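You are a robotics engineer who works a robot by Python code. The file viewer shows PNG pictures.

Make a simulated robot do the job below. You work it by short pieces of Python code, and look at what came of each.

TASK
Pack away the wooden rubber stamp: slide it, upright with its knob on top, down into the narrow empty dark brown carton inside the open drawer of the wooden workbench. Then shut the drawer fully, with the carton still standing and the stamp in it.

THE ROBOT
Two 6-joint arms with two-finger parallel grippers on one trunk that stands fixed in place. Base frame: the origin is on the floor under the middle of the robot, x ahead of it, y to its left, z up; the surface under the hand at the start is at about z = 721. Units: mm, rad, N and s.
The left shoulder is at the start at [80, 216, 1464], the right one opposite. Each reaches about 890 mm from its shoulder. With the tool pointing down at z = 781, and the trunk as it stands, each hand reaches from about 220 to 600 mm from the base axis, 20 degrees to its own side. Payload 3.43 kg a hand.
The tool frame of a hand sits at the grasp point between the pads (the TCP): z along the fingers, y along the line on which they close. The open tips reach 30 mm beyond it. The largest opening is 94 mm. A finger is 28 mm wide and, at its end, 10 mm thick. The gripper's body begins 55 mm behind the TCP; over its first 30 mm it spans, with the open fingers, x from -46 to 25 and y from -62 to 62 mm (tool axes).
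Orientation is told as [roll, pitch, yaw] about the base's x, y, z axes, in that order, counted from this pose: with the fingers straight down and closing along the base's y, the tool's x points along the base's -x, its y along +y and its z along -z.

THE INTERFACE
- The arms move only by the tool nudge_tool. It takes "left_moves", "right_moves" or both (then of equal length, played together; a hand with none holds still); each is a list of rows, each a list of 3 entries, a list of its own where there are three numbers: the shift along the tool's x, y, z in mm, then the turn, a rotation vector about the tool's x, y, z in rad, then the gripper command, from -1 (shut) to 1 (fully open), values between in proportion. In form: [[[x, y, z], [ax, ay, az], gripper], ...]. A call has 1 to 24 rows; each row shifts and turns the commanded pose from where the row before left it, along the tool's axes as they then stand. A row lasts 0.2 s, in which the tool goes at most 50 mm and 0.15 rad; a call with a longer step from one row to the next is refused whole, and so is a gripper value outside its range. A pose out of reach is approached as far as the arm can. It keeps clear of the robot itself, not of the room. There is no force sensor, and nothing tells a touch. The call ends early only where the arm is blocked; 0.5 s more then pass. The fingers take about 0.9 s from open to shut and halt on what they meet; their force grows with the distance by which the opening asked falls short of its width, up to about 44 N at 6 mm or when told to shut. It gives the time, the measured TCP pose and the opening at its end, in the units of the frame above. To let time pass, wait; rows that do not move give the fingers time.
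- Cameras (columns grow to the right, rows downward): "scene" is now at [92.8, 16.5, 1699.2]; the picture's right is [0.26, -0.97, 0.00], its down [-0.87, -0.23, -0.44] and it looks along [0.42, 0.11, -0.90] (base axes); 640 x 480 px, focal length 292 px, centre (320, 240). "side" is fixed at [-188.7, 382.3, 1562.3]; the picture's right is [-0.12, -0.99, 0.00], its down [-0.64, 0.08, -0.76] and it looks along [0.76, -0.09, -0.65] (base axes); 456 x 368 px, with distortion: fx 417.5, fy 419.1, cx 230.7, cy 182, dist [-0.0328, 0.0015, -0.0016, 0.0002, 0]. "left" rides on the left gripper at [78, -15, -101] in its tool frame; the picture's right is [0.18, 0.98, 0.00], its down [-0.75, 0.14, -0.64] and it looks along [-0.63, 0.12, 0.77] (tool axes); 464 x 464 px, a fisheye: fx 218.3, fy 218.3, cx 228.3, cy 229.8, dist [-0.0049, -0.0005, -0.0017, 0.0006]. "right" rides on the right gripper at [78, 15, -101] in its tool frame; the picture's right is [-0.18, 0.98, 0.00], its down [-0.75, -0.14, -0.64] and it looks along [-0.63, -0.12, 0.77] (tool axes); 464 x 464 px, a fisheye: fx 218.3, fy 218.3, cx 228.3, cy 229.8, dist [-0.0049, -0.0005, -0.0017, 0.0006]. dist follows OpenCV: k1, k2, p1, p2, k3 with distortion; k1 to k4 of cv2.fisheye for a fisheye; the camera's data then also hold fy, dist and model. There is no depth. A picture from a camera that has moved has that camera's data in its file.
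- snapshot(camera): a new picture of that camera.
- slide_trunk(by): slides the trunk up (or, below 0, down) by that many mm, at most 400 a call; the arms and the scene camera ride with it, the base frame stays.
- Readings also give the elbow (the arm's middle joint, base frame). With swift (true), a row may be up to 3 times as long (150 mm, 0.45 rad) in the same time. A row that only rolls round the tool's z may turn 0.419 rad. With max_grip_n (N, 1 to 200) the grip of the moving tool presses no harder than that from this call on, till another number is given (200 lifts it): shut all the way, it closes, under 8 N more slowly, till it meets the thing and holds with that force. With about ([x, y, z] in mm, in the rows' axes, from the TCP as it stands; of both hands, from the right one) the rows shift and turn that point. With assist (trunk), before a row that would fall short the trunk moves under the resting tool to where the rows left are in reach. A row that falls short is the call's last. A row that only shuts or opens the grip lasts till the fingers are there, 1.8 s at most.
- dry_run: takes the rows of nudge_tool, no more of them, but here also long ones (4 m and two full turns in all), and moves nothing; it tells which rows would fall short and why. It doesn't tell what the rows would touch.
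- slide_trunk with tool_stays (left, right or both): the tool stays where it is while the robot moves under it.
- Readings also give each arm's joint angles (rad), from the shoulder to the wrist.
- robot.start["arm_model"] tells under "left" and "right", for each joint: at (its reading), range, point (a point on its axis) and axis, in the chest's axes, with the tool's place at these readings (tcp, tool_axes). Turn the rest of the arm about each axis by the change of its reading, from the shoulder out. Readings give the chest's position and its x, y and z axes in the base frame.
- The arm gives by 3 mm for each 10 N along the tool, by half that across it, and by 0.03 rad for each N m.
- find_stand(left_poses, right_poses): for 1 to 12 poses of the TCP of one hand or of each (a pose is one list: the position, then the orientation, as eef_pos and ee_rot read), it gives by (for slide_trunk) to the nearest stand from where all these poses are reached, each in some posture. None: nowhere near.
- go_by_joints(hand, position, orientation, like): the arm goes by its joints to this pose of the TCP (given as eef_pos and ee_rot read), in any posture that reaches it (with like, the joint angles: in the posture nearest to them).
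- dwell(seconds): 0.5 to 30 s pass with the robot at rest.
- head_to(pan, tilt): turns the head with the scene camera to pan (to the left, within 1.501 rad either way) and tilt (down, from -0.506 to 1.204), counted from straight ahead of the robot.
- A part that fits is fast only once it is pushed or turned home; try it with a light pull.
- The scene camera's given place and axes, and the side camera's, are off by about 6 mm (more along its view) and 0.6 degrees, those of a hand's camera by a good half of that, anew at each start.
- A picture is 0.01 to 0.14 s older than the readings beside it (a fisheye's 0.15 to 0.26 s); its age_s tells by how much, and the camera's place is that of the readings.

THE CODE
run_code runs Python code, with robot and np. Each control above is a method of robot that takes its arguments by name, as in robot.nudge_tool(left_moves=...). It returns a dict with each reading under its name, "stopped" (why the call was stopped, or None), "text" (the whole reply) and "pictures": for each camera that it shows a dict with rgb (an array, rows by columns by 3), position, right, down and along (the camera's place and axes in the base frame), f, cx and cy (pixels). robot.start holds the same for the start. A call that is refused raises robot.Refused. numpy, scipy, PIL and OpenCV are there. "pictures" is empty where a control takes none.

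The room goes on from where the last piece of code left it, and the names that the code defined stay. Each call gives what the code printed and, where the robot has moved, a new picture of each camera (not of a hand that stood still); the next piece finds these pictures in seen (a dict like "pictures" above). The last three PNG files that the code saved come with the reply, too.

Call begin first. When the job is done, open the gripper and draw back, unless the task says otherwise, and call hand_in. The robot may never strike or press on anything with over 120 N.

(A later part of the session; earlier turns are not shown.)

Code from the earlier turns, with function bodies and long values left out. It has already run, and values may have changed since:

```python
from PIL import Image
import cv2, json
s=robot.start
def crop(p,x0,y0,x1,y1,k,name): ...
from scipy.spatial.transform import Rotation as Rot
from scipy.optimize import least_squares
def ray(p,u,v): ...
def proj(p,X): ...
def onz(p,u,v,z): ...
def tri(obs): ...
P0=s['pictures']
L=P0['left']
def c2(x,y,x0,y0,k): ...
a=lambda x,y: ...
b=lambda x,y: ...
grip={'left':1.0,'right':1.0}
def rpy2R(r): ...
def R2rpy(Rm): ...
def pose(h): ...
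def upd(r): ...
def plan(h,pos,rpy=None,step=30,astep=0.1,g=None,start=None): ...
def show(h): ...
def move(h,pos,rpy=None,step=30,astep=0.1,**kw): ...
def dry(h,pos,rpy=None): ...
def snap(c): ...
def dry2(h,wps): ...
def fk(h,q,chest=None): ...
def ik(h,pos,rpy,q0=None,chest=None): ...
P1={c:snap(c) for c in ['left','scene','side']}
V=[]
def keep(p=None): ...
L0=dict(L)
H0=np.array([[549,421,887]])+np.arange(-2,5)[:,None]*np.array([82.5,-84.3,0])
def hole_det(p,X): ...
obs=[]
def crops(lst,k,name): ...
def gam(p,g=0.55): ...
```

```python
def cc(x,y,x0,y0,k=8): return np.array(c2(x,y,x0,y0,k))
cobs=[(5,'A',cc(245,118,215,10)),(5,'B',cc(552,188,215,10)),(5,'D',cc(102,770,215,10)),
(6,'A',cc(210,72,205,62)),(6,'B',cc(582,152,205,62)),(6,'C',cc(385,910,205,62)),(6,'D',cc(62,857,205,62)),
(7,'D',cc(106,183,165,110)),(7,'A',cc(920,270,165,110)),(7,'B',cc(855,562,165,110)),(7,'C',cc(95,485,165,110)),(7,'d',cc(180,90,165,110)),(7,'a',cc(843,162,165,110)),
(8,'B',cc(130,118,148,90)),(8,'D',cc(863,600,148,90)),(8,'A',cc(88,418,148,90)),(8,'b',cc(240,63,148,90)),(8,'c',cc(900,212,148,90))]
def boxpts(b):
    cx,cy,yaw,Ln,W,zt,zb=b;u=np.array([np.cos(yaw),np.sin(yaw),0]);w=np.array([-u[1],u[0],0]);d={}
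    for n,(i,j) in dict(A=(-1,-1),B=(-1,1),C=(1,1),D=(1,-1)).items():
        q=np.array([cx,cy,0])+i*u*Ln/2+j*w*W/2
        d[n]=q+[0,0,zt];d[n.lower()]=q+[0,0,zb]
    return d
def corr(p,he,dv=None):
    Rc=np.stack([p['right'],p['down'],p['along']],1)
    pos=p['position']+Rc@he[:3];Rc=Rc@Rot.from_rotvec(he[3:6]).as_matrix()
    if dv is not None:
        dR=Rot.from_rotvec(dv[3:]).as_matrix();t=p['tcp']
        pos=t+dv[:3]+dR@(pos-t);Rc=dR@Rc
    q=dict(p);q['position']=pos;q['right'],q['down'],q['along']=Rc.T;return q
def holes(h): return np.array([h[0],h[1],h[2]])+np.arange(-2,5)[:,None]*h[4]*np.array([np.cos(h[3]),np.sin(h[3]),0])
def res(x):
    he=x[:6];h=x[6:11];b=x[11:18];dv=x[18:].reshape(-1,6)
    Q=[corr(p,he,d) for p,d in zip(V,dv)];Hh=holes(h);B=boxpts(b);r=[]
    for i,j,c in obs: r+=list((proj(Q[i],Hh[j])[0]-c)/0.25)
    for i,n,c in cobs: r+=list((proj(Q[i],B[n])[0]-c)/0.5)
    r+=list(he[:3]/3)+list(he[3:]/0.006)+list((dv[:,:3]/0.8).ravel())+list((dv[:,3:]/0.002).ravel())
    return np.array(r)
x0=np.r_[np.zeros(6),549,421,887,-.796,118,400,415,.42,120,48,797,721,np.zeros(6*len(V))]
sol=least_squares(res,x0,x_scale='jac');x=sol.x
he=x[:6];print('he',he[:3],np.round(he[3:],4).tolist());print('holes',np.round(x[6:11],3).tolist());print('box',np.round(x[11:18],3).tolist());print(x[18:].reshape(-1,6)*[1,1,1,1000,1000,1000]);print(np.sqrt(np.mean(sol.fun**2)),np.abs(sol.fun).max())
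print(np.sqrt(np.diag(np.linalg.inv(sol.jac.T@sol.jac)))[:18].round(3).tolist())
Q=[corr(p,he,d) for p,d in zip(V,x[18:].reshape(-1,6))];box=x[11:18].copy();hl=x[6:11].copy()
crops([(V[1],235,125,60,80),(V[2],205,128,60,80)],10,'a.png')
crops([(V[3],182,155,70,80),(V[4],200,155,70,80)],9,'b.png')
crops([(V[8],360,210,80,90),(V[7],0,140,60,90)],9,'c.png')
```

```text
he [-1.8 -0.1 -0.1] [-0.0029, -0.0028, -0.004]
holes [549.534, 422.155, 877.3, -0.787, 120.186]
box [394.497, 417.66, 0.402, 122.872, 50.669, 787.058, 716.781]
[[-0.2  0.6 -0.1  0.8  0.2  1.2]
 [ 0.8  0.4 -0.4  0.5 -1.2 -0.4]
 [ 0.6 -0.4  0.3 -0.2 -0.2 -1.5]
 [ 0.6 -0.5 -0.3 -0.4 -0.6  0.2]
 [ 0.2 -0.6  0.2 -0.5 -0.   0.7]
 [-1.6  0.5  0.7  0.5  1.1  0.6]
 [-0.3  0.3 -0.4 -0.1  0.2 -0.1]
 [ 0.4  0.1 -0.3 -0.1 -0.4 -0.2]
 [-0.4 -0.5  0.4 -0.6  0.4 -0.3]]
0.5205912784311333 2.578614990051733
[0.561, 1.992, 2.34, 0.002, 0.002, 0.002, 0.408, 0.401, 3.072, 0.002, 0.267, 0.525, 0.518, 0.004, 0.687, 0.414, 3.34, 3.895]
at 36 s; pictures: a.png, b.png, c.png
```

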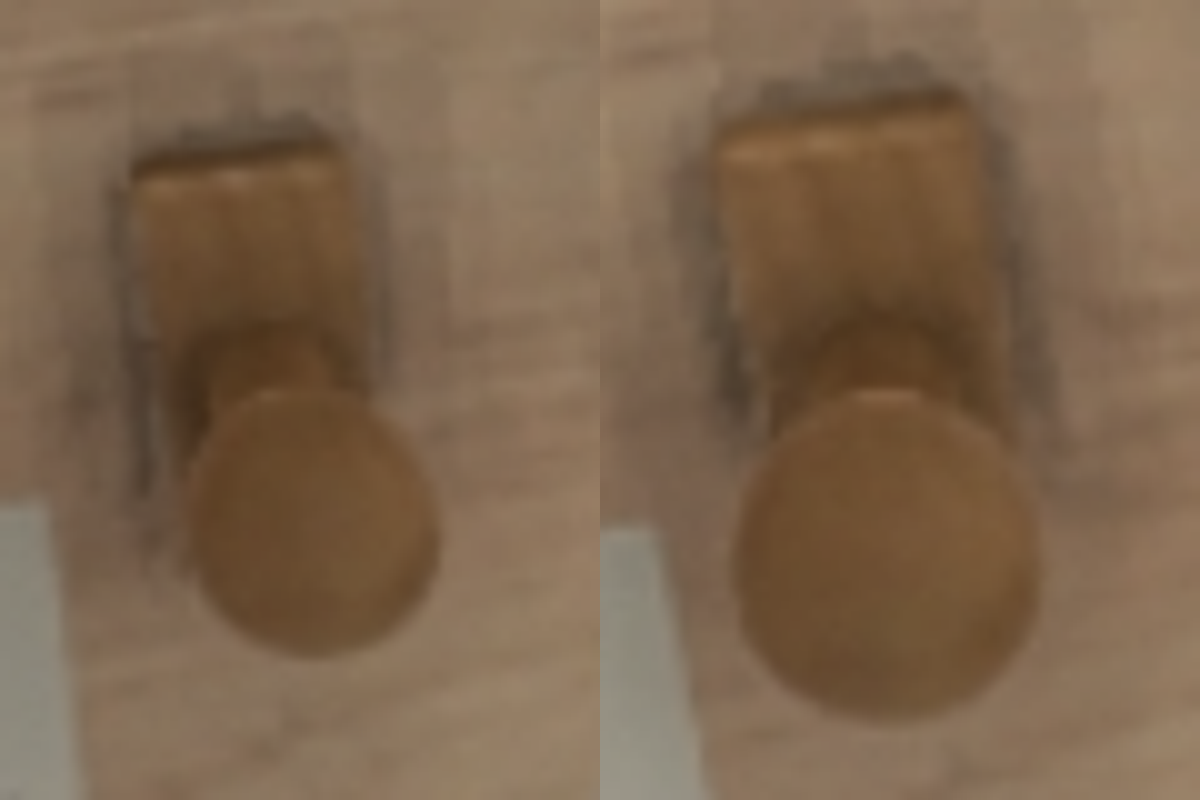

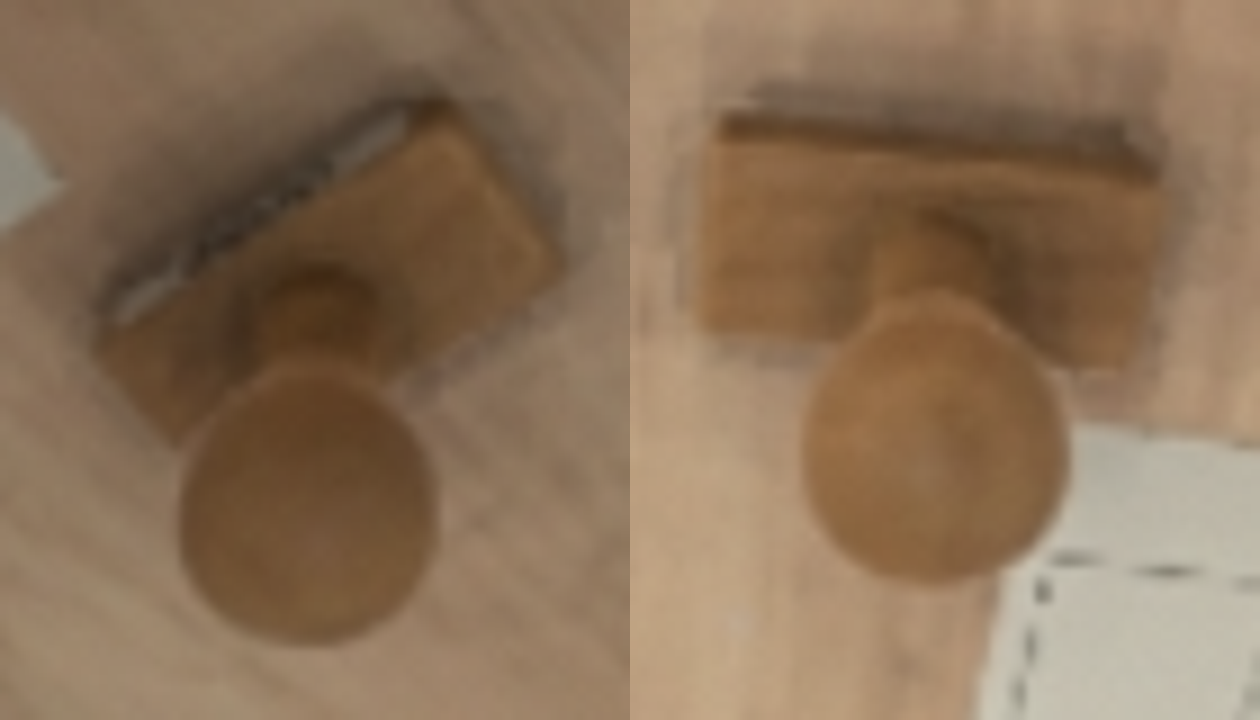

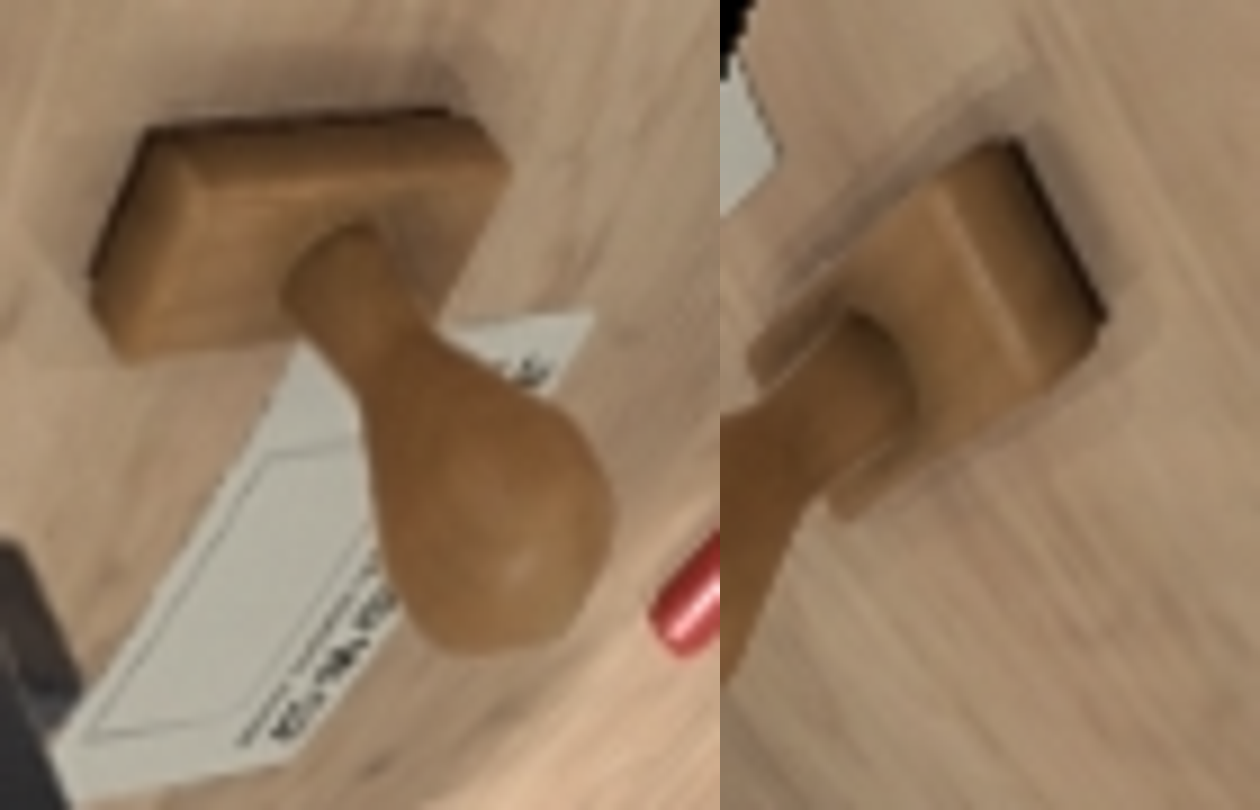

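```python
kn=[(Q[1],*cc(315,528,235,125,10)),(Q[2],*cc(288,562,205,128,10)),(Q[3],*cc(308,513,182,155,9)),(Q[4],*cc(307,450,200,155,9)),(Q[8],*cc(497,530,360,210,9)),(Q[0],*b(478,692))]
K,e=tri(kn);print('knob',K,e)
for (p,u,v),w in zip(kn[:4],[25.2,30.8,28.8,30]):
    d1=ray(p,u-w/2,v)[1];d2=ray(p,u+w/2,v)[1];print(np.arccos(d1@d2)*np.linalg.norm(K-p['position']))
sob=[(4,'B',cc(82,138,200,155,9)),(4,'C',cc(537,185,200,155,9)),(4,'D',cc(505,374,200,155,9)),(4,'A',cc(68,330,200,155,9)),
(3,'A',cc(445,125,182,155,9)),(3,'B',cc(568,275,182,155,9)),(3,'D',cc(90,345,182,155,9)),
(2,'A',cc(115,145,205,128,10)),(2,'B',cc(375,112,205,128,10)),(1,'A',cc(132,180,235,125,10)),(1,'B',cc(350,158,235,125,10)),
(8,'B',cc(188,170,360,210,9)),(8,'C',cc(515,168,360,210,9)),(8,'A',cc(122,365,360,210,9)),(8,'b',cc(148,128,360,210,9)),(8,'a',cc(85,282,360,210,9))]
def rs(bb):
    B=boxpts(bb);return np.concatenate([proj(Q[i],B[n])[0]-c for i,n,c in sob])
so=least_squares(rs,[607,484,.7,60,30,900,880]);print(np.round(so.x,3).tolist(),np.abs(so.fun).max())
def topview(p,z,x0,x1,y0,y1,k=2):
    xs=np.arange(x1,x0,-1/k);ys=np.arange(y1,y0,-1/k)
    X,Y=np.meshgrid(xs,ys,indexing='ij')
    uv=proj(p,np.stack([X.ravel(),Y.ravel(),np.full(X.size,z)],1)).astype(np.float32)
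    return cv2.remap(p['rgb'],uv[:,0].reshape(X.shape),uv[:,1].reshape(X.shape),cv2.INTER_CUBIC)
n_=np.array([np.cos(hl[3]+np.pi/2),np.sin(hl[3]+np.pi/2),0]);t_=np.array([np.cos(hl[3]),np.sin(hl[3]),0])
print(n_.tolist(),'holes n',hl[:3]@n_,'carton',[(k,round(v@n_,1),round(v@t_,1)) for k,v in boxpts(box).items() if k.isupper()], 'centre',np.r_[box[:2],0]@n_)
crops([(V[8],0,0,300,260)],4,'a.png');crops([(V[7],60,0,340,300)],4,'b.png');crops([(P1['side'],80,120,320,248)],4,'c.png')
```

```text
knob [607.5 493.1 938.7] [0.1, 0.3, 0.1, 0.5, 0.2, 0.5]
29.786473444733478
29.65959960170496
30.329995686961613
30.981369597173853
[607.938, 493.353, 0.735, 60.609, 28.773, 891.293, 879.289] 1.6566374088630482
[0.7079957154879895, 0.7062167279600858, 0.0] holes n 687.2003499843111 carton [('A', np.float64(507.8), np.float64(-16.5)), ('B', np.float64(526.7), np.float64(-63.5)), ('C', np.float64(640.7), np.float64(-17.7)), ('D', np.float64(621.8), np.float64(29.3))] centre 574.2608157187406
at 36 s; pictures: a.png, b.png, c.png
```

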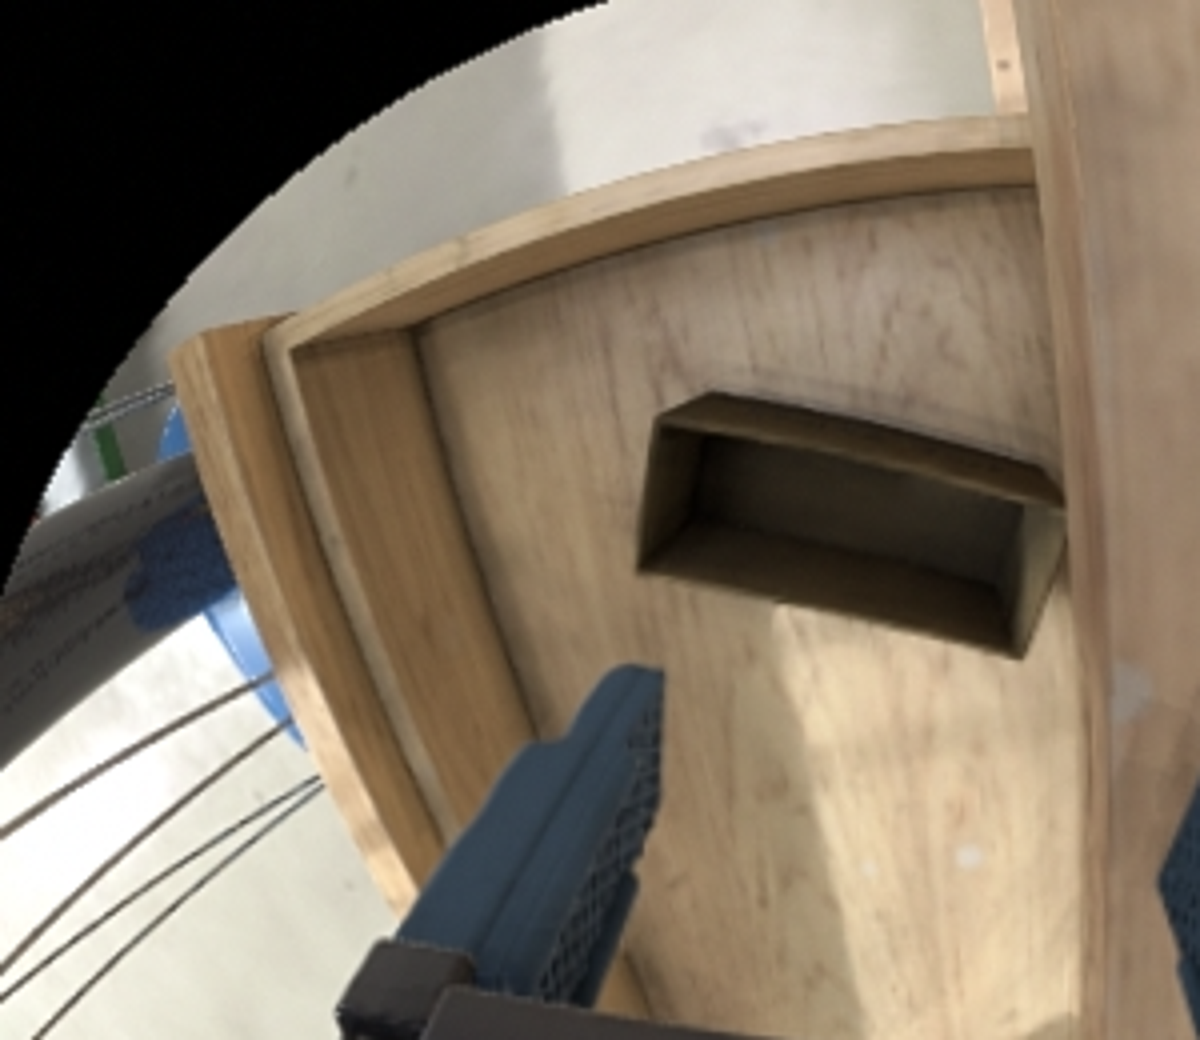

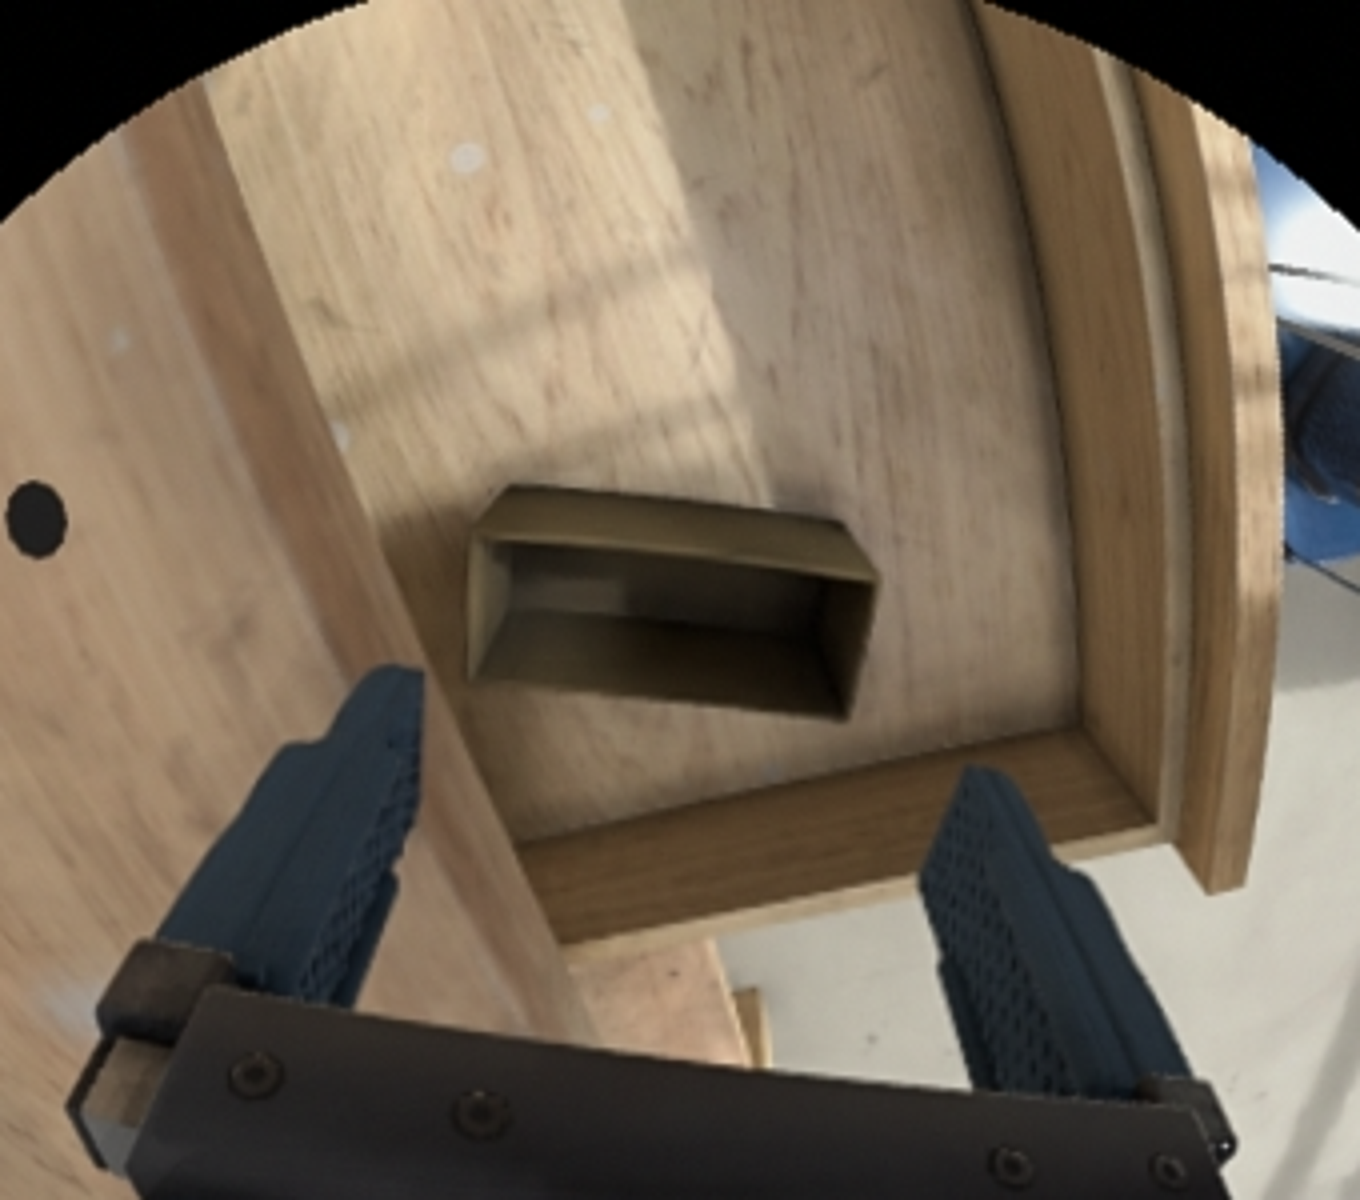

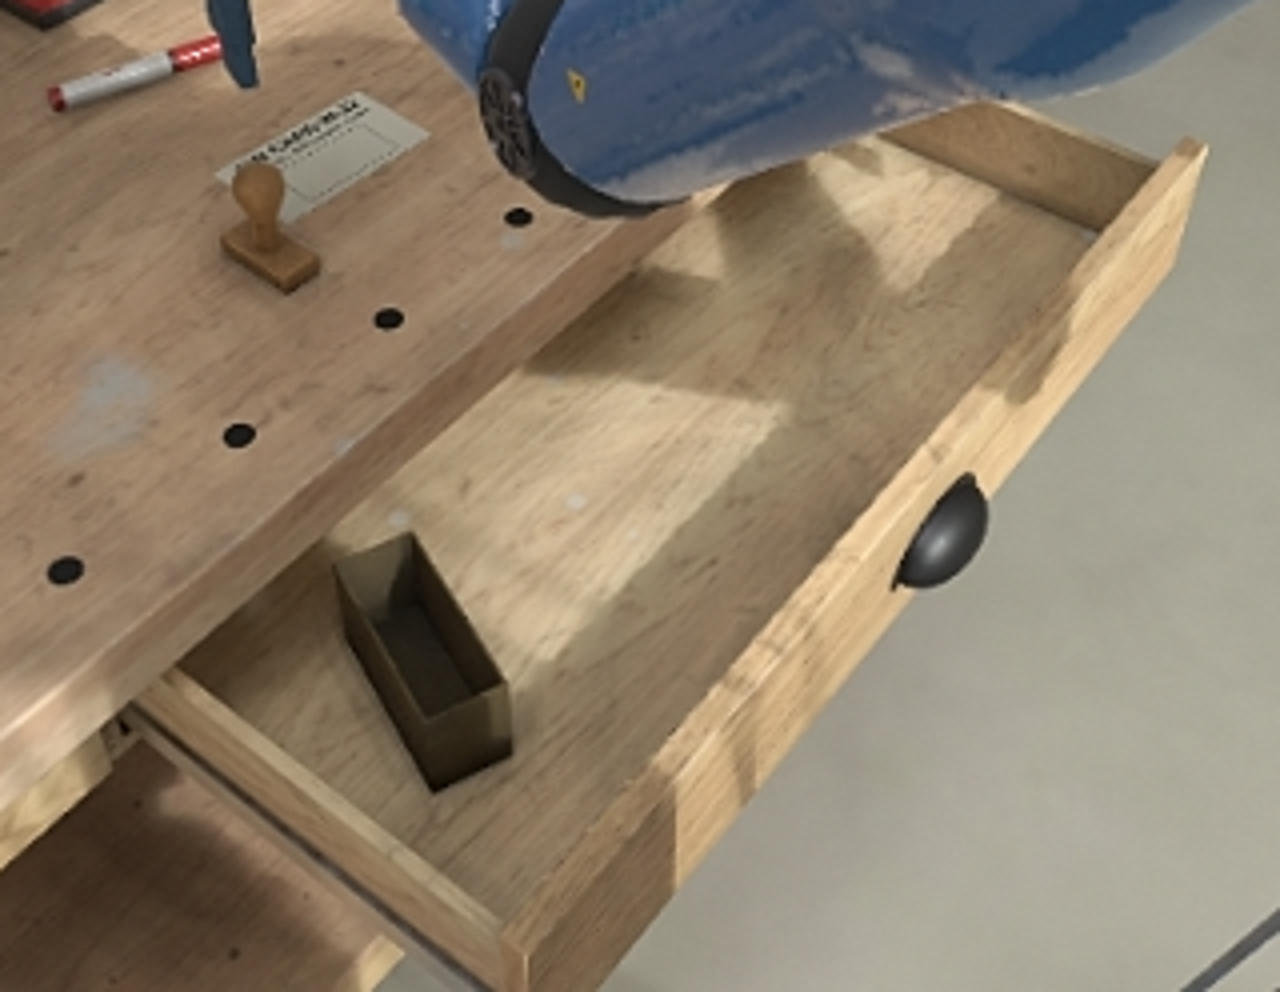

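```python
def onn(p,u,v,n0):
    o,d=ray(p,u,v);return o+d*(n0-o@n_)/(d@n_)
def ntz(X): return np.array([X@n_,X@t_,X[2]])
def fromntz(n,t,z): return n*n_+t*t_+np.array([0,0,z])
zb=hl[2]
print('top edge v7',[ntz(onz(Q[7],*cc(x_,y_,60,0,4),zb)) for x_,y_ in [(135,160),(245,460),(335,660)]])
print('top edge v8',[ntz(onz(Q[8],*cc(x_,y_,0,0,4),zb)) for x_,y_ in [(1062,100),(1100,400),(1108,800)]])
print('edge v4',[ntz(onz(Q[4],u,v,zb)) for u,v in [(115.5,60),(116.5,100),(122,150)]])
# line fit by views: (n,z) of the lower edge
def line_nz(obs):
    A=[];b_=[]
    for p,u,v in obs:
        o,d=ray(p,u,v);o2=np.array([o@n_,o[2]]);d2=np.array([d@n_,d[2]]);d2/=np.linalg.norm(d2);m=np.array([-d2[1],d2[0]])
        A.append(m);b_.append(m@o2)
    r=np.linalg.lstsq(np.array(A),np.array(b_),rcond=None)[0];return r,np.array(A)@r-b_
print('lower edge',line_nz([(Q[7],*cc(205,80,60,0,4)),(Q[7],*cc(385,555,60,0,4)),(Q[7],*cc(518,850,60,0,4)),(Q[8],*cc(1030,130,0,0,4)),(Q[8],*cc(1065,500,0,0,4)),(Q[8],*cc(1078,900,0,0,4))]))
print('front corner outer',ntz(tri([(Q[7],*cc(1247,885,60,0,4)),(Q[8],*cc(168,355,0,0,4))])[0]))
print('front corner inner',ntz(tri([(Q[7],*cc(1210,895,60,0,4)),(Q[8],*cc(203,333,0,0,4))])[0]))
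print('inner top corner',ntz(tri([(Q[7],*cc(1157,825,60,0,4)),(Q[8],*cc(293,350,0,0,4))])[0]))
print('inner floor corner',ntz(tri([(Q[7],*cc(1082,728,60,0,4)),(Q[8],*cc(415,328,0,0,4))])[0]))
# camera in the tool frame
Rn=np.array([[0.1835,0.983,0],[-0.7535,0.1408,-0.642],[-0.631,0.1178,0.7666]])
ct=dict(V[8]);ct['position']=np.array([78.,-14.6,-101]);ct['right'],ct['down'],ct['along']=Rn;ct['tcp']=np.zeros(3);CT=corr(ct,he)
def onax(p,u,v,ax,val):
    o,d=ray(p,u,v);return o+d*(val-o[ax])/d[ax]
print('tips',onax(CT,166,167,1,-47),onax(CT,301.5,191.5,1,47))
print('black corners',[onax(CT,u,v,2,-55) for u,v in [(112,246),(358,277)]])
print('blue',[onax(CT,u,v,0,25) for u,v in [(95,305),(70,375),(372,323),(388,385)]])
im=P0['side']['rgb']
crops([(V[8],60,140,340,324)],3,'a.png')
```

```text
top edge v7 [array([631.2, 147.5, 877.3]), array([632.5,  76.5, 877.3]), array([632.7,  29.6, 877.3])]
top edge v8 [array([ 631.8, -119.1,  877.3]), array([633.1, -61.1, 877.3]), array([632.3,  25.9, 877.3])]
edge v4 [array([635.8, -71.7, 877.3]), array([635.1, -21.5, 877.3]), array([635.6,  44.2, 877.3])]
lower edge (array([632.2, 828.8]), array([ 0.2, -0.4,  0.2, -0.3, -0. ,  0.3]))
front corner outer [ 388.5 -140.1  822.9]
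front corner inner [ 406.1 -139.4  824.1]
inner top corner [ 418.2 -123.5  798.3]
inner floor corner [ 420.4 -122.2  725. ]
tips [ 15.5 -47.   29. ] [15.2 47.  27.9]
black corners [array([ 25.6, -45.9, -55. ]), array([ 25.1,  46.6, -55. ])]
blue [array([ 25. , -43.3, -77. ]), array([ 25. , -43.9, -97.9]), array([ 25. ,  44.4, -76.2]), array([ 25. ,  43.4, -99.9])]
at 36 s; pictures: a.png
```

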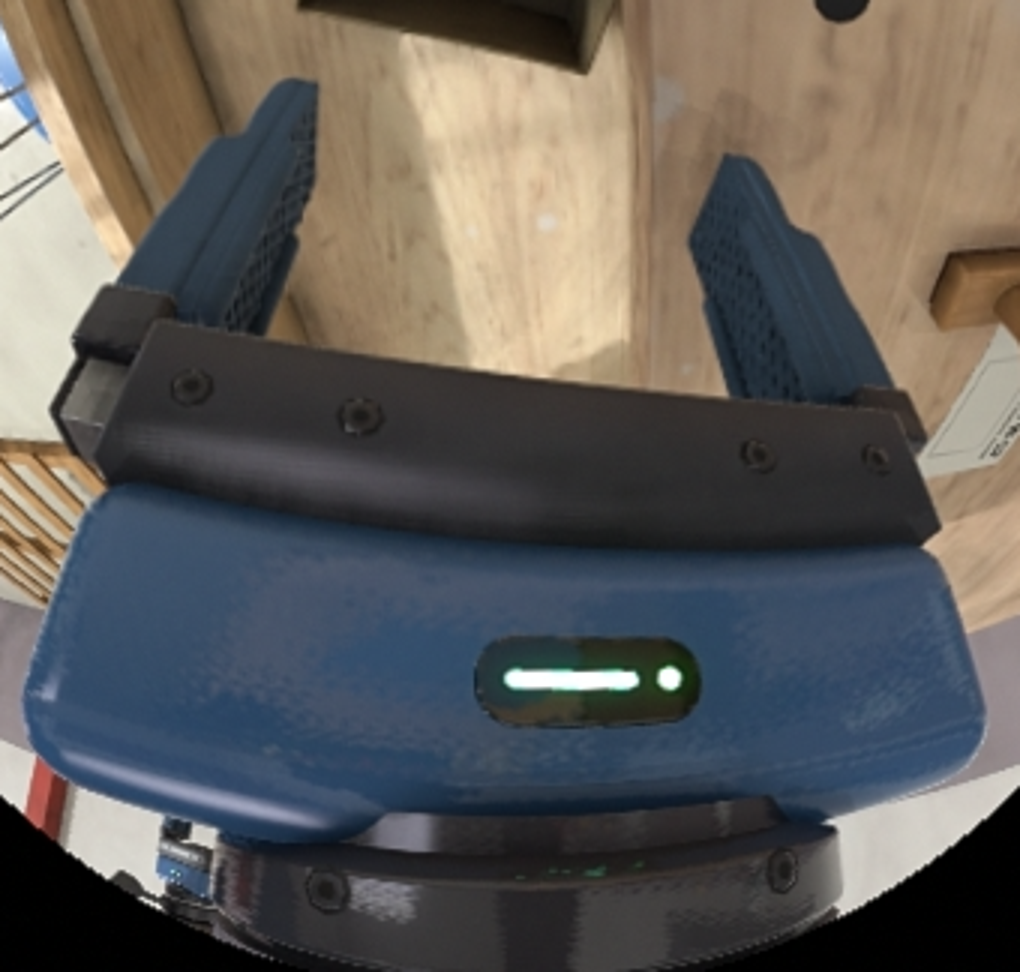

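```python
def setgrip(h,gap,n=1,**kw):
    grip[h]=float(np.clip(-1+2*gap/94,-1,1))
    r=upd(robot.nudge_tool(**{h+'_moves':[[[0,0,0],[0,0,0],grip[h]]]*n},**kw));show(h);return r
def look(h='left'):
    r=upd(robot.snapshot(camera=h));p=dict(r['pictures'][h]);p['tcp'],p['Rt']=pose(h);return corr(p,he) if h=='left' else p
ys=0.735-np.pi/2
move('left',[440,428,990],[0,0,-1.05])
move('left',[520,460,1020],[0,0,ys])
setgrip('left',56)
move('left',[607.7,493.2,1005],[0,0,ys],step=20)
upd(robot.dwell(seconds=0.5));show('left')
p=look();G1=p
def overlay(p,pts,segs,x0,y0,w,h,k,name,g=1.0):
    im=np.array(Image.fromarray(gam(p,g)['rgb'][y0:y0+h,x0:x0+w]).resize((w*k,h*k),Image.BICUBIC))
    f=lambda X:(proj(p,X)+.5-[x0,y0])*k-.5
    for X in pts:
        u=f(X)[0];cv2.circle(im,(int(u[0]),int(u[1])),3,(255,0,0),-1)
    for A,B in segs:
        uv=f(np.linspace(A,B,12));cv2.polylines(im,[uv.round().astype(np.int32)],False,(0,255,0),1)
    Image.fromarray(im).save(name)
def bsegs(b,lower=False):
    B=boxpts(b);o=[(B[i],B[j]) for i,j in ['AB','BC','CD','DA']]
    if lower:o+=[(B[i],B[j]) for i,j in ['ab','bc','cd','da']]
    return o
overlay(p,[K],bsegs(so.x),150,130,170,140,6,'a.png')
```

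```text
left [438.2 426.9 990.9] [0.003, 0.001, -1.049] gap 94.0 q [0.53, 0.19, 0.0, 1.75, 0.0, -1.94, -1.58] elbow [173.4, 269.8, 1116.5] stopped None
left [ 521.9  458.2 1020.1] [-0.003, 0.002, -0.838] gap 94.0 q [0.5, 0.46, 0.0, 1.46, -0.0, -1.92, -1.34] elbow [249.3, 309.3, 1154.7] stopped None
left [ 522.   458.2 1020.6] [-0.003, 0.002, -0.838] gap 55.8 q [0.5, 0.46, 0.0, 1.46, -0.0, -1.92, -1.34] elbow [246.6, 306.6, 1154.8] stopped None
left [ 607.4  495.4 1004.4] [0.0, -0.001, -0.831] gap 55.8 q [0.49, 0.76, 0.0, 0.87, 0.0, -1.63, -1.32] elbow [323.2, 347.5, 1226.4] stopped None
left [ 607.7  495.4 1003.9] [0.0, -0.001, -0.831] gap 55.8 q [0.49, 0.76, 0.0, 0.87, 0.0, -1.63, -1.32] elbow [323.2, 347.5, 1226.4] stopped None
at 41 s; pictures: scene, left, side, a.png
```

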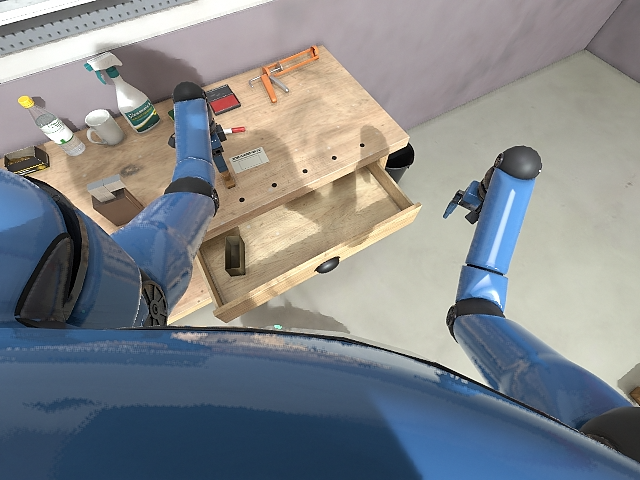

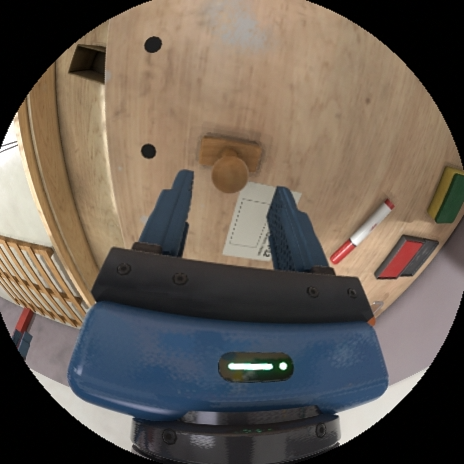

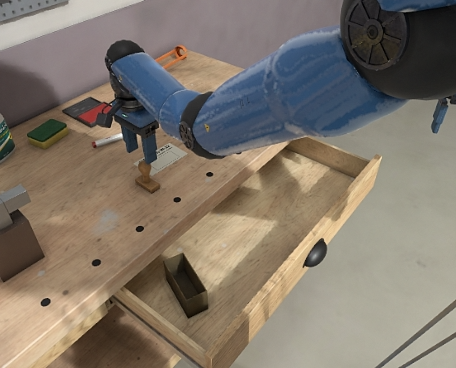

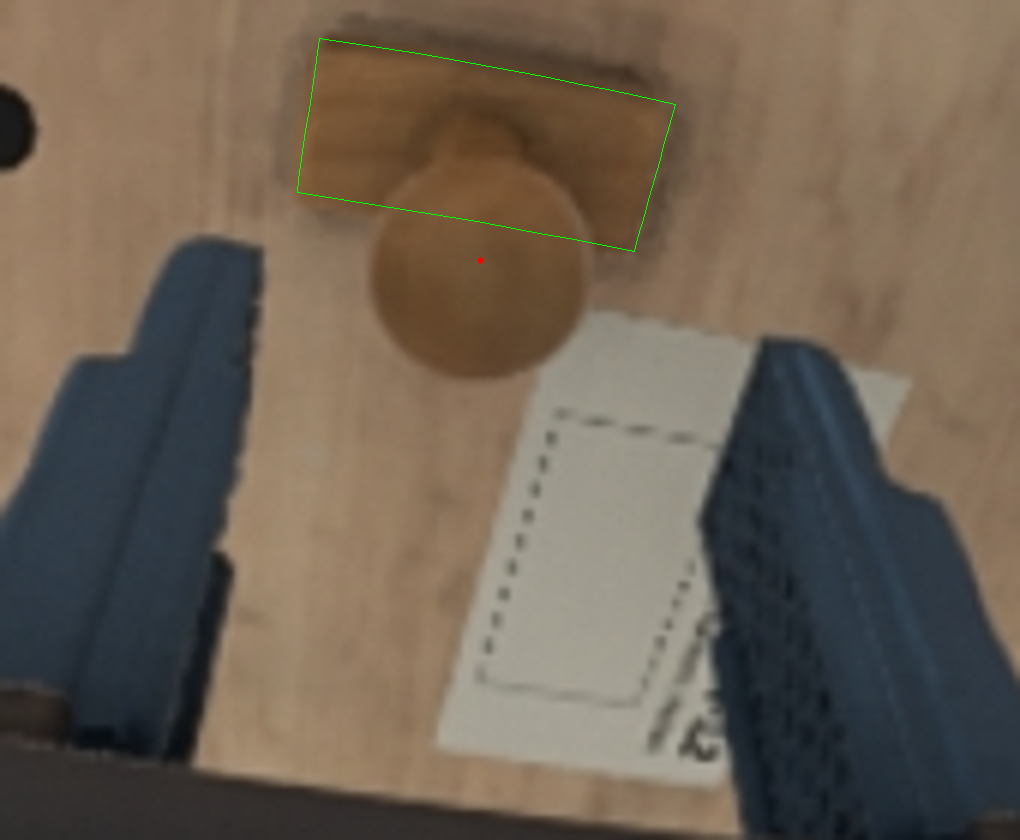

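```python
move('left',[607.8,493.0,956],[0,0,ys],step=12)
upd(robot.dwell(seconds=0.5));p=look();G2=p;show('left')
overlay(p,[K],bsegs(so.x),150,130,170,140,6,'a.png')
crops([(snap('side'),110,120,80,90)],9,'b.png')
```

```text
left [608.4 492.8 957.4] [-0.001, 0.001, -0.838] gap 55.8 q [0.48, 0.8, 0.0, 0.65, 0.0, -1.45, -1.32] elbow [331.1, 348.9, 1236.7] stopped None
left [608.3 492.6 957.6] [-0.001, 0.001, -0.838] gap 55.8 q [0.48, 0.8, 0.0, 0.65, 0.0, -1.45, -1.32] elbow [331.1, 348.9, 1236.7] stopped None
at 42 s; pictures: scene, left, side, a.png, b.png
```

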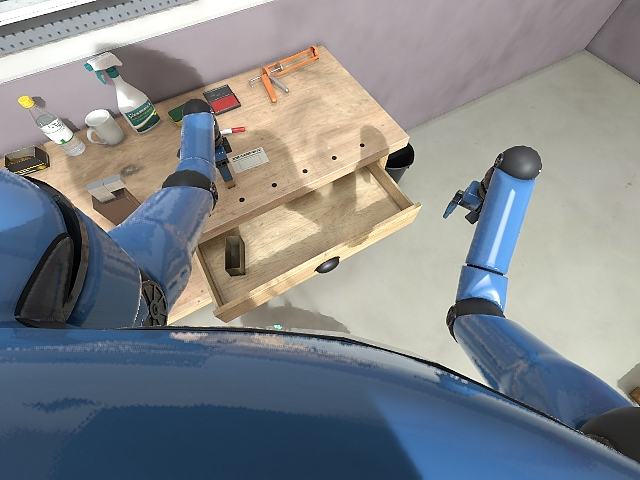

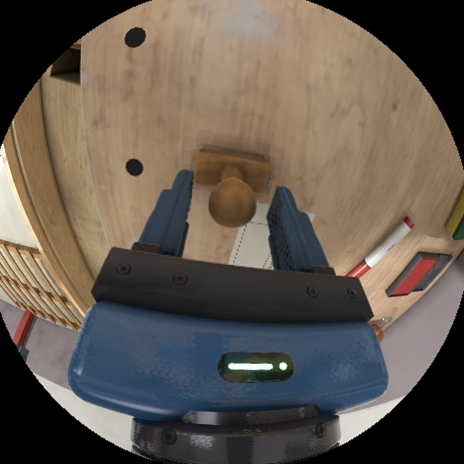

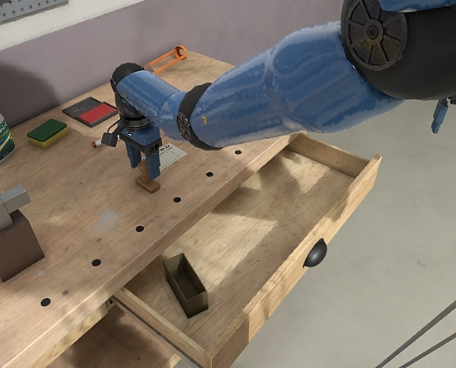

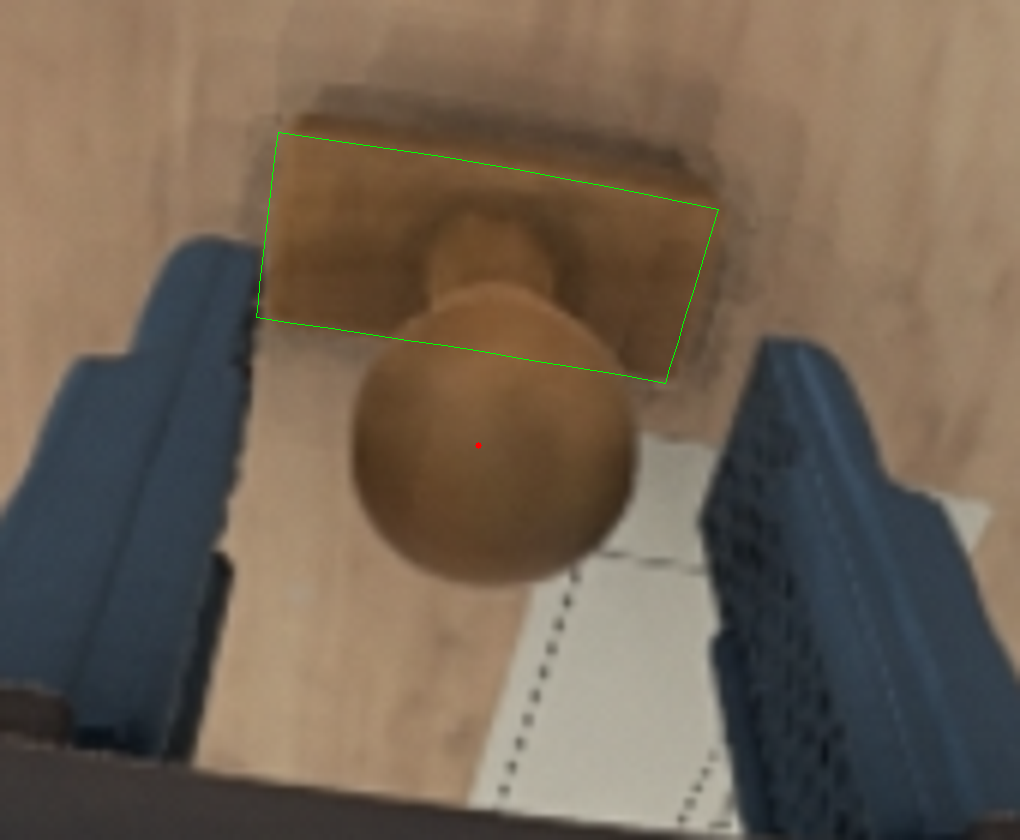

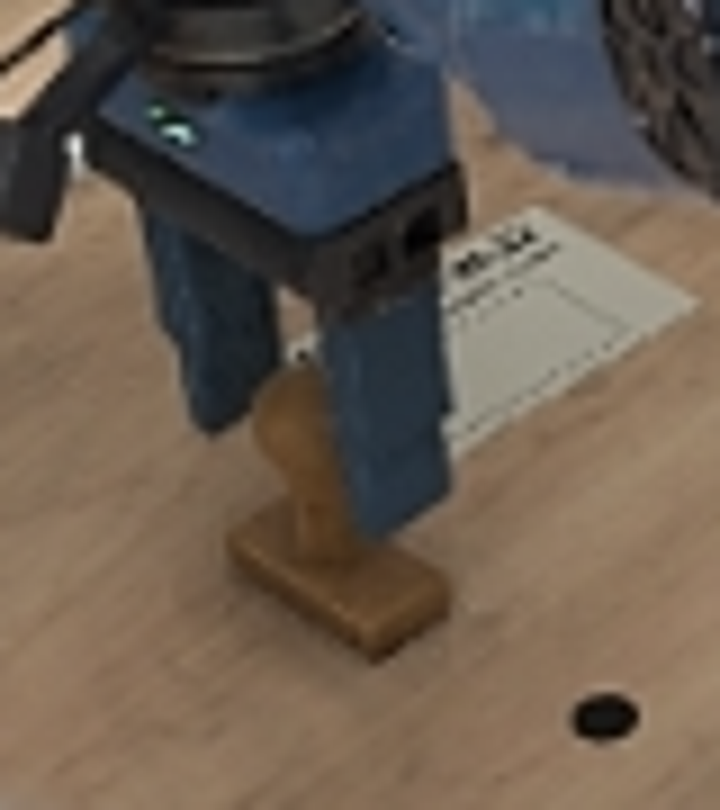

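```python
o,d=ray(CT,*cc(494,443,150,130,6));kt=o+d*15.1/np.sin(47.7/2/218.3);print('knob in tool',kt)
upd(robot.nudge_tool(left_moves=[[[0,float(np.clip(kt[1],-2,2)),1.5],[0,0,0],grip['left']]]));show('left')
setgrip('left',0,max_grip_n=18)
upd(robot.dwell(seconds=0.7));p=look();G3=p;show('left');zg=p['tcp'][2]
overlay(p,[K],bsegs(so.x),150,130,170,140,6,'a.png')
crops([(snap('side'),110,120,80,90)],9,'b.png')
```

```text
knob in tool [ 3.7 -0.7 14.9]
left [608.  490.9 956.2] [-0.001, 0.001, -0.838] gap 55.8 q [0.48, 0.8, 0.0, 0.65, 0.0, -1.45, -1.32] elbow [333.1, 349.9, 1235.7] stopped None
left [607.7 490.8 956.2] [-0.002, 0.001, -0.838] gap 30.3 q [0.48, 0.8, 0.0, 0.65, 0.0, -1.45, -1.32] elbow [331.6, 347.8, 1238.9] stopped None
left [608.  490.9 956.6] [-0.002, 0.001, -0.838] gap 30.3 q [0.48, 0.8, 0.0, 0.65, 0.0, -1.45, -1.32] elbow [331.2, 350.9, 1240.2] stopped None
at 46 s; pictures: scene, left, side, a.png, b.png
```

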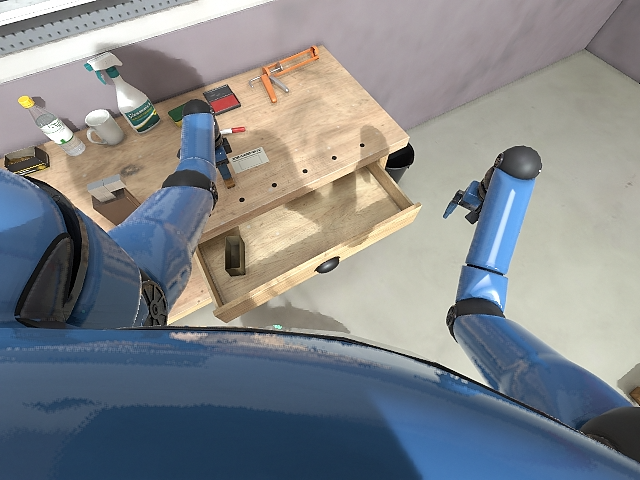

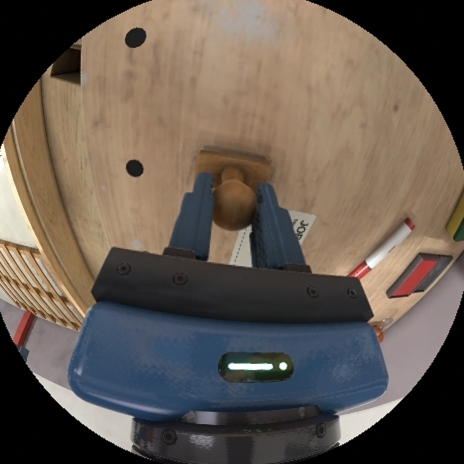

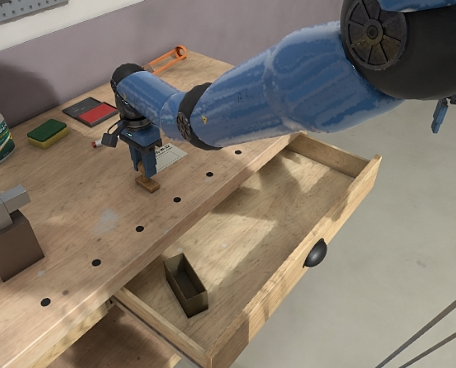

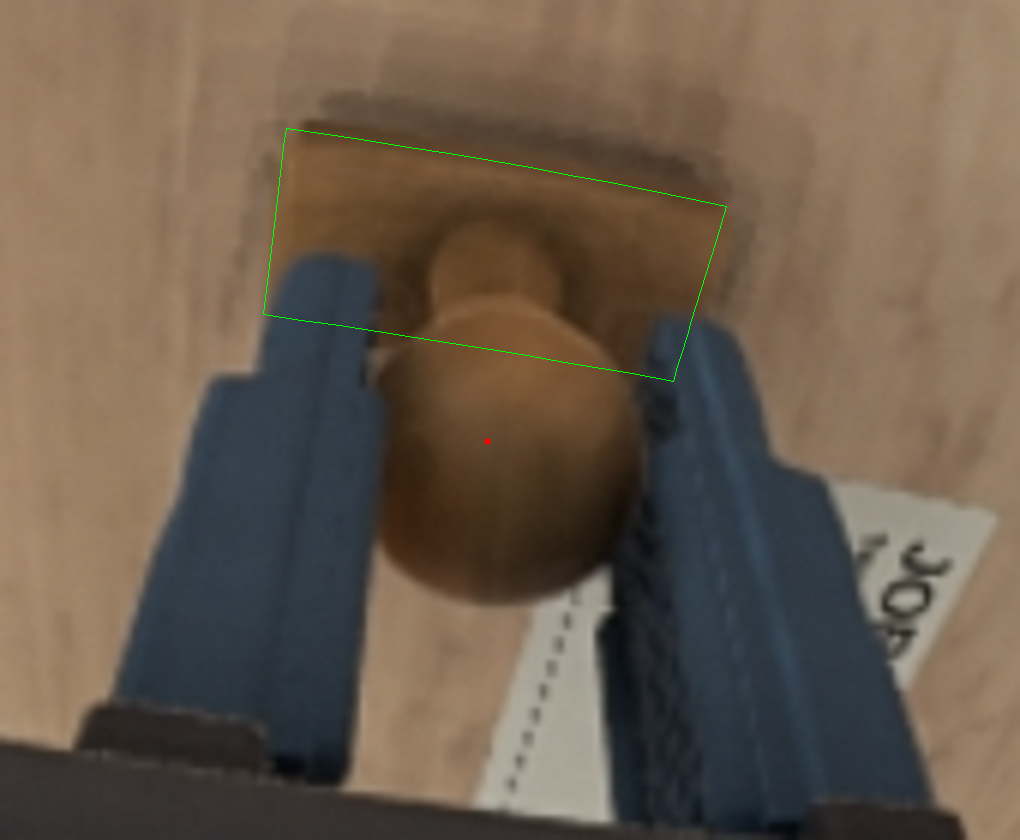

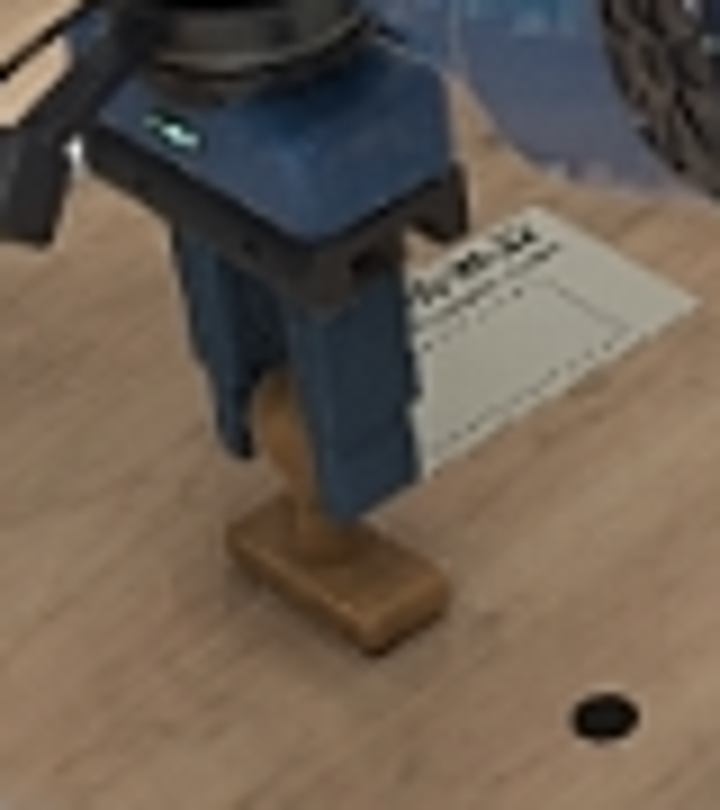

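```python
move('left',[607.8,491.5,1005],[0,0,ys],step=10)
upd(robot.dwell(seconds=0.5));p=look();G4=p;show('left')
crops([(G3,170,130,130,120),(G4,170,130,130,120)],5,'a.png')
crops([(snap('side'),110,110,80,90)],9,'b.png')
```

```text
left [ 606.   491.7 1003.6] [-0.002, 0.001, -0.838] gap 30.3 q [0.48, 0.76, 0.0, 0.88, 0.0, -1.64, -1.32] elbow [323.7, 343.2, 1225.9] stopped None
left [ 606.3  491.6 1004. ] [-0.002, 0.001, -0.838] gap 30.3 q [0.48, 0.76, 0.0, 0.88, 0.0, -1.64, -1.32] elbow [323.7, 343.2, 1225.9] stopped None
at 48 s; pictures: scene, left, side, a.png, b.png
```

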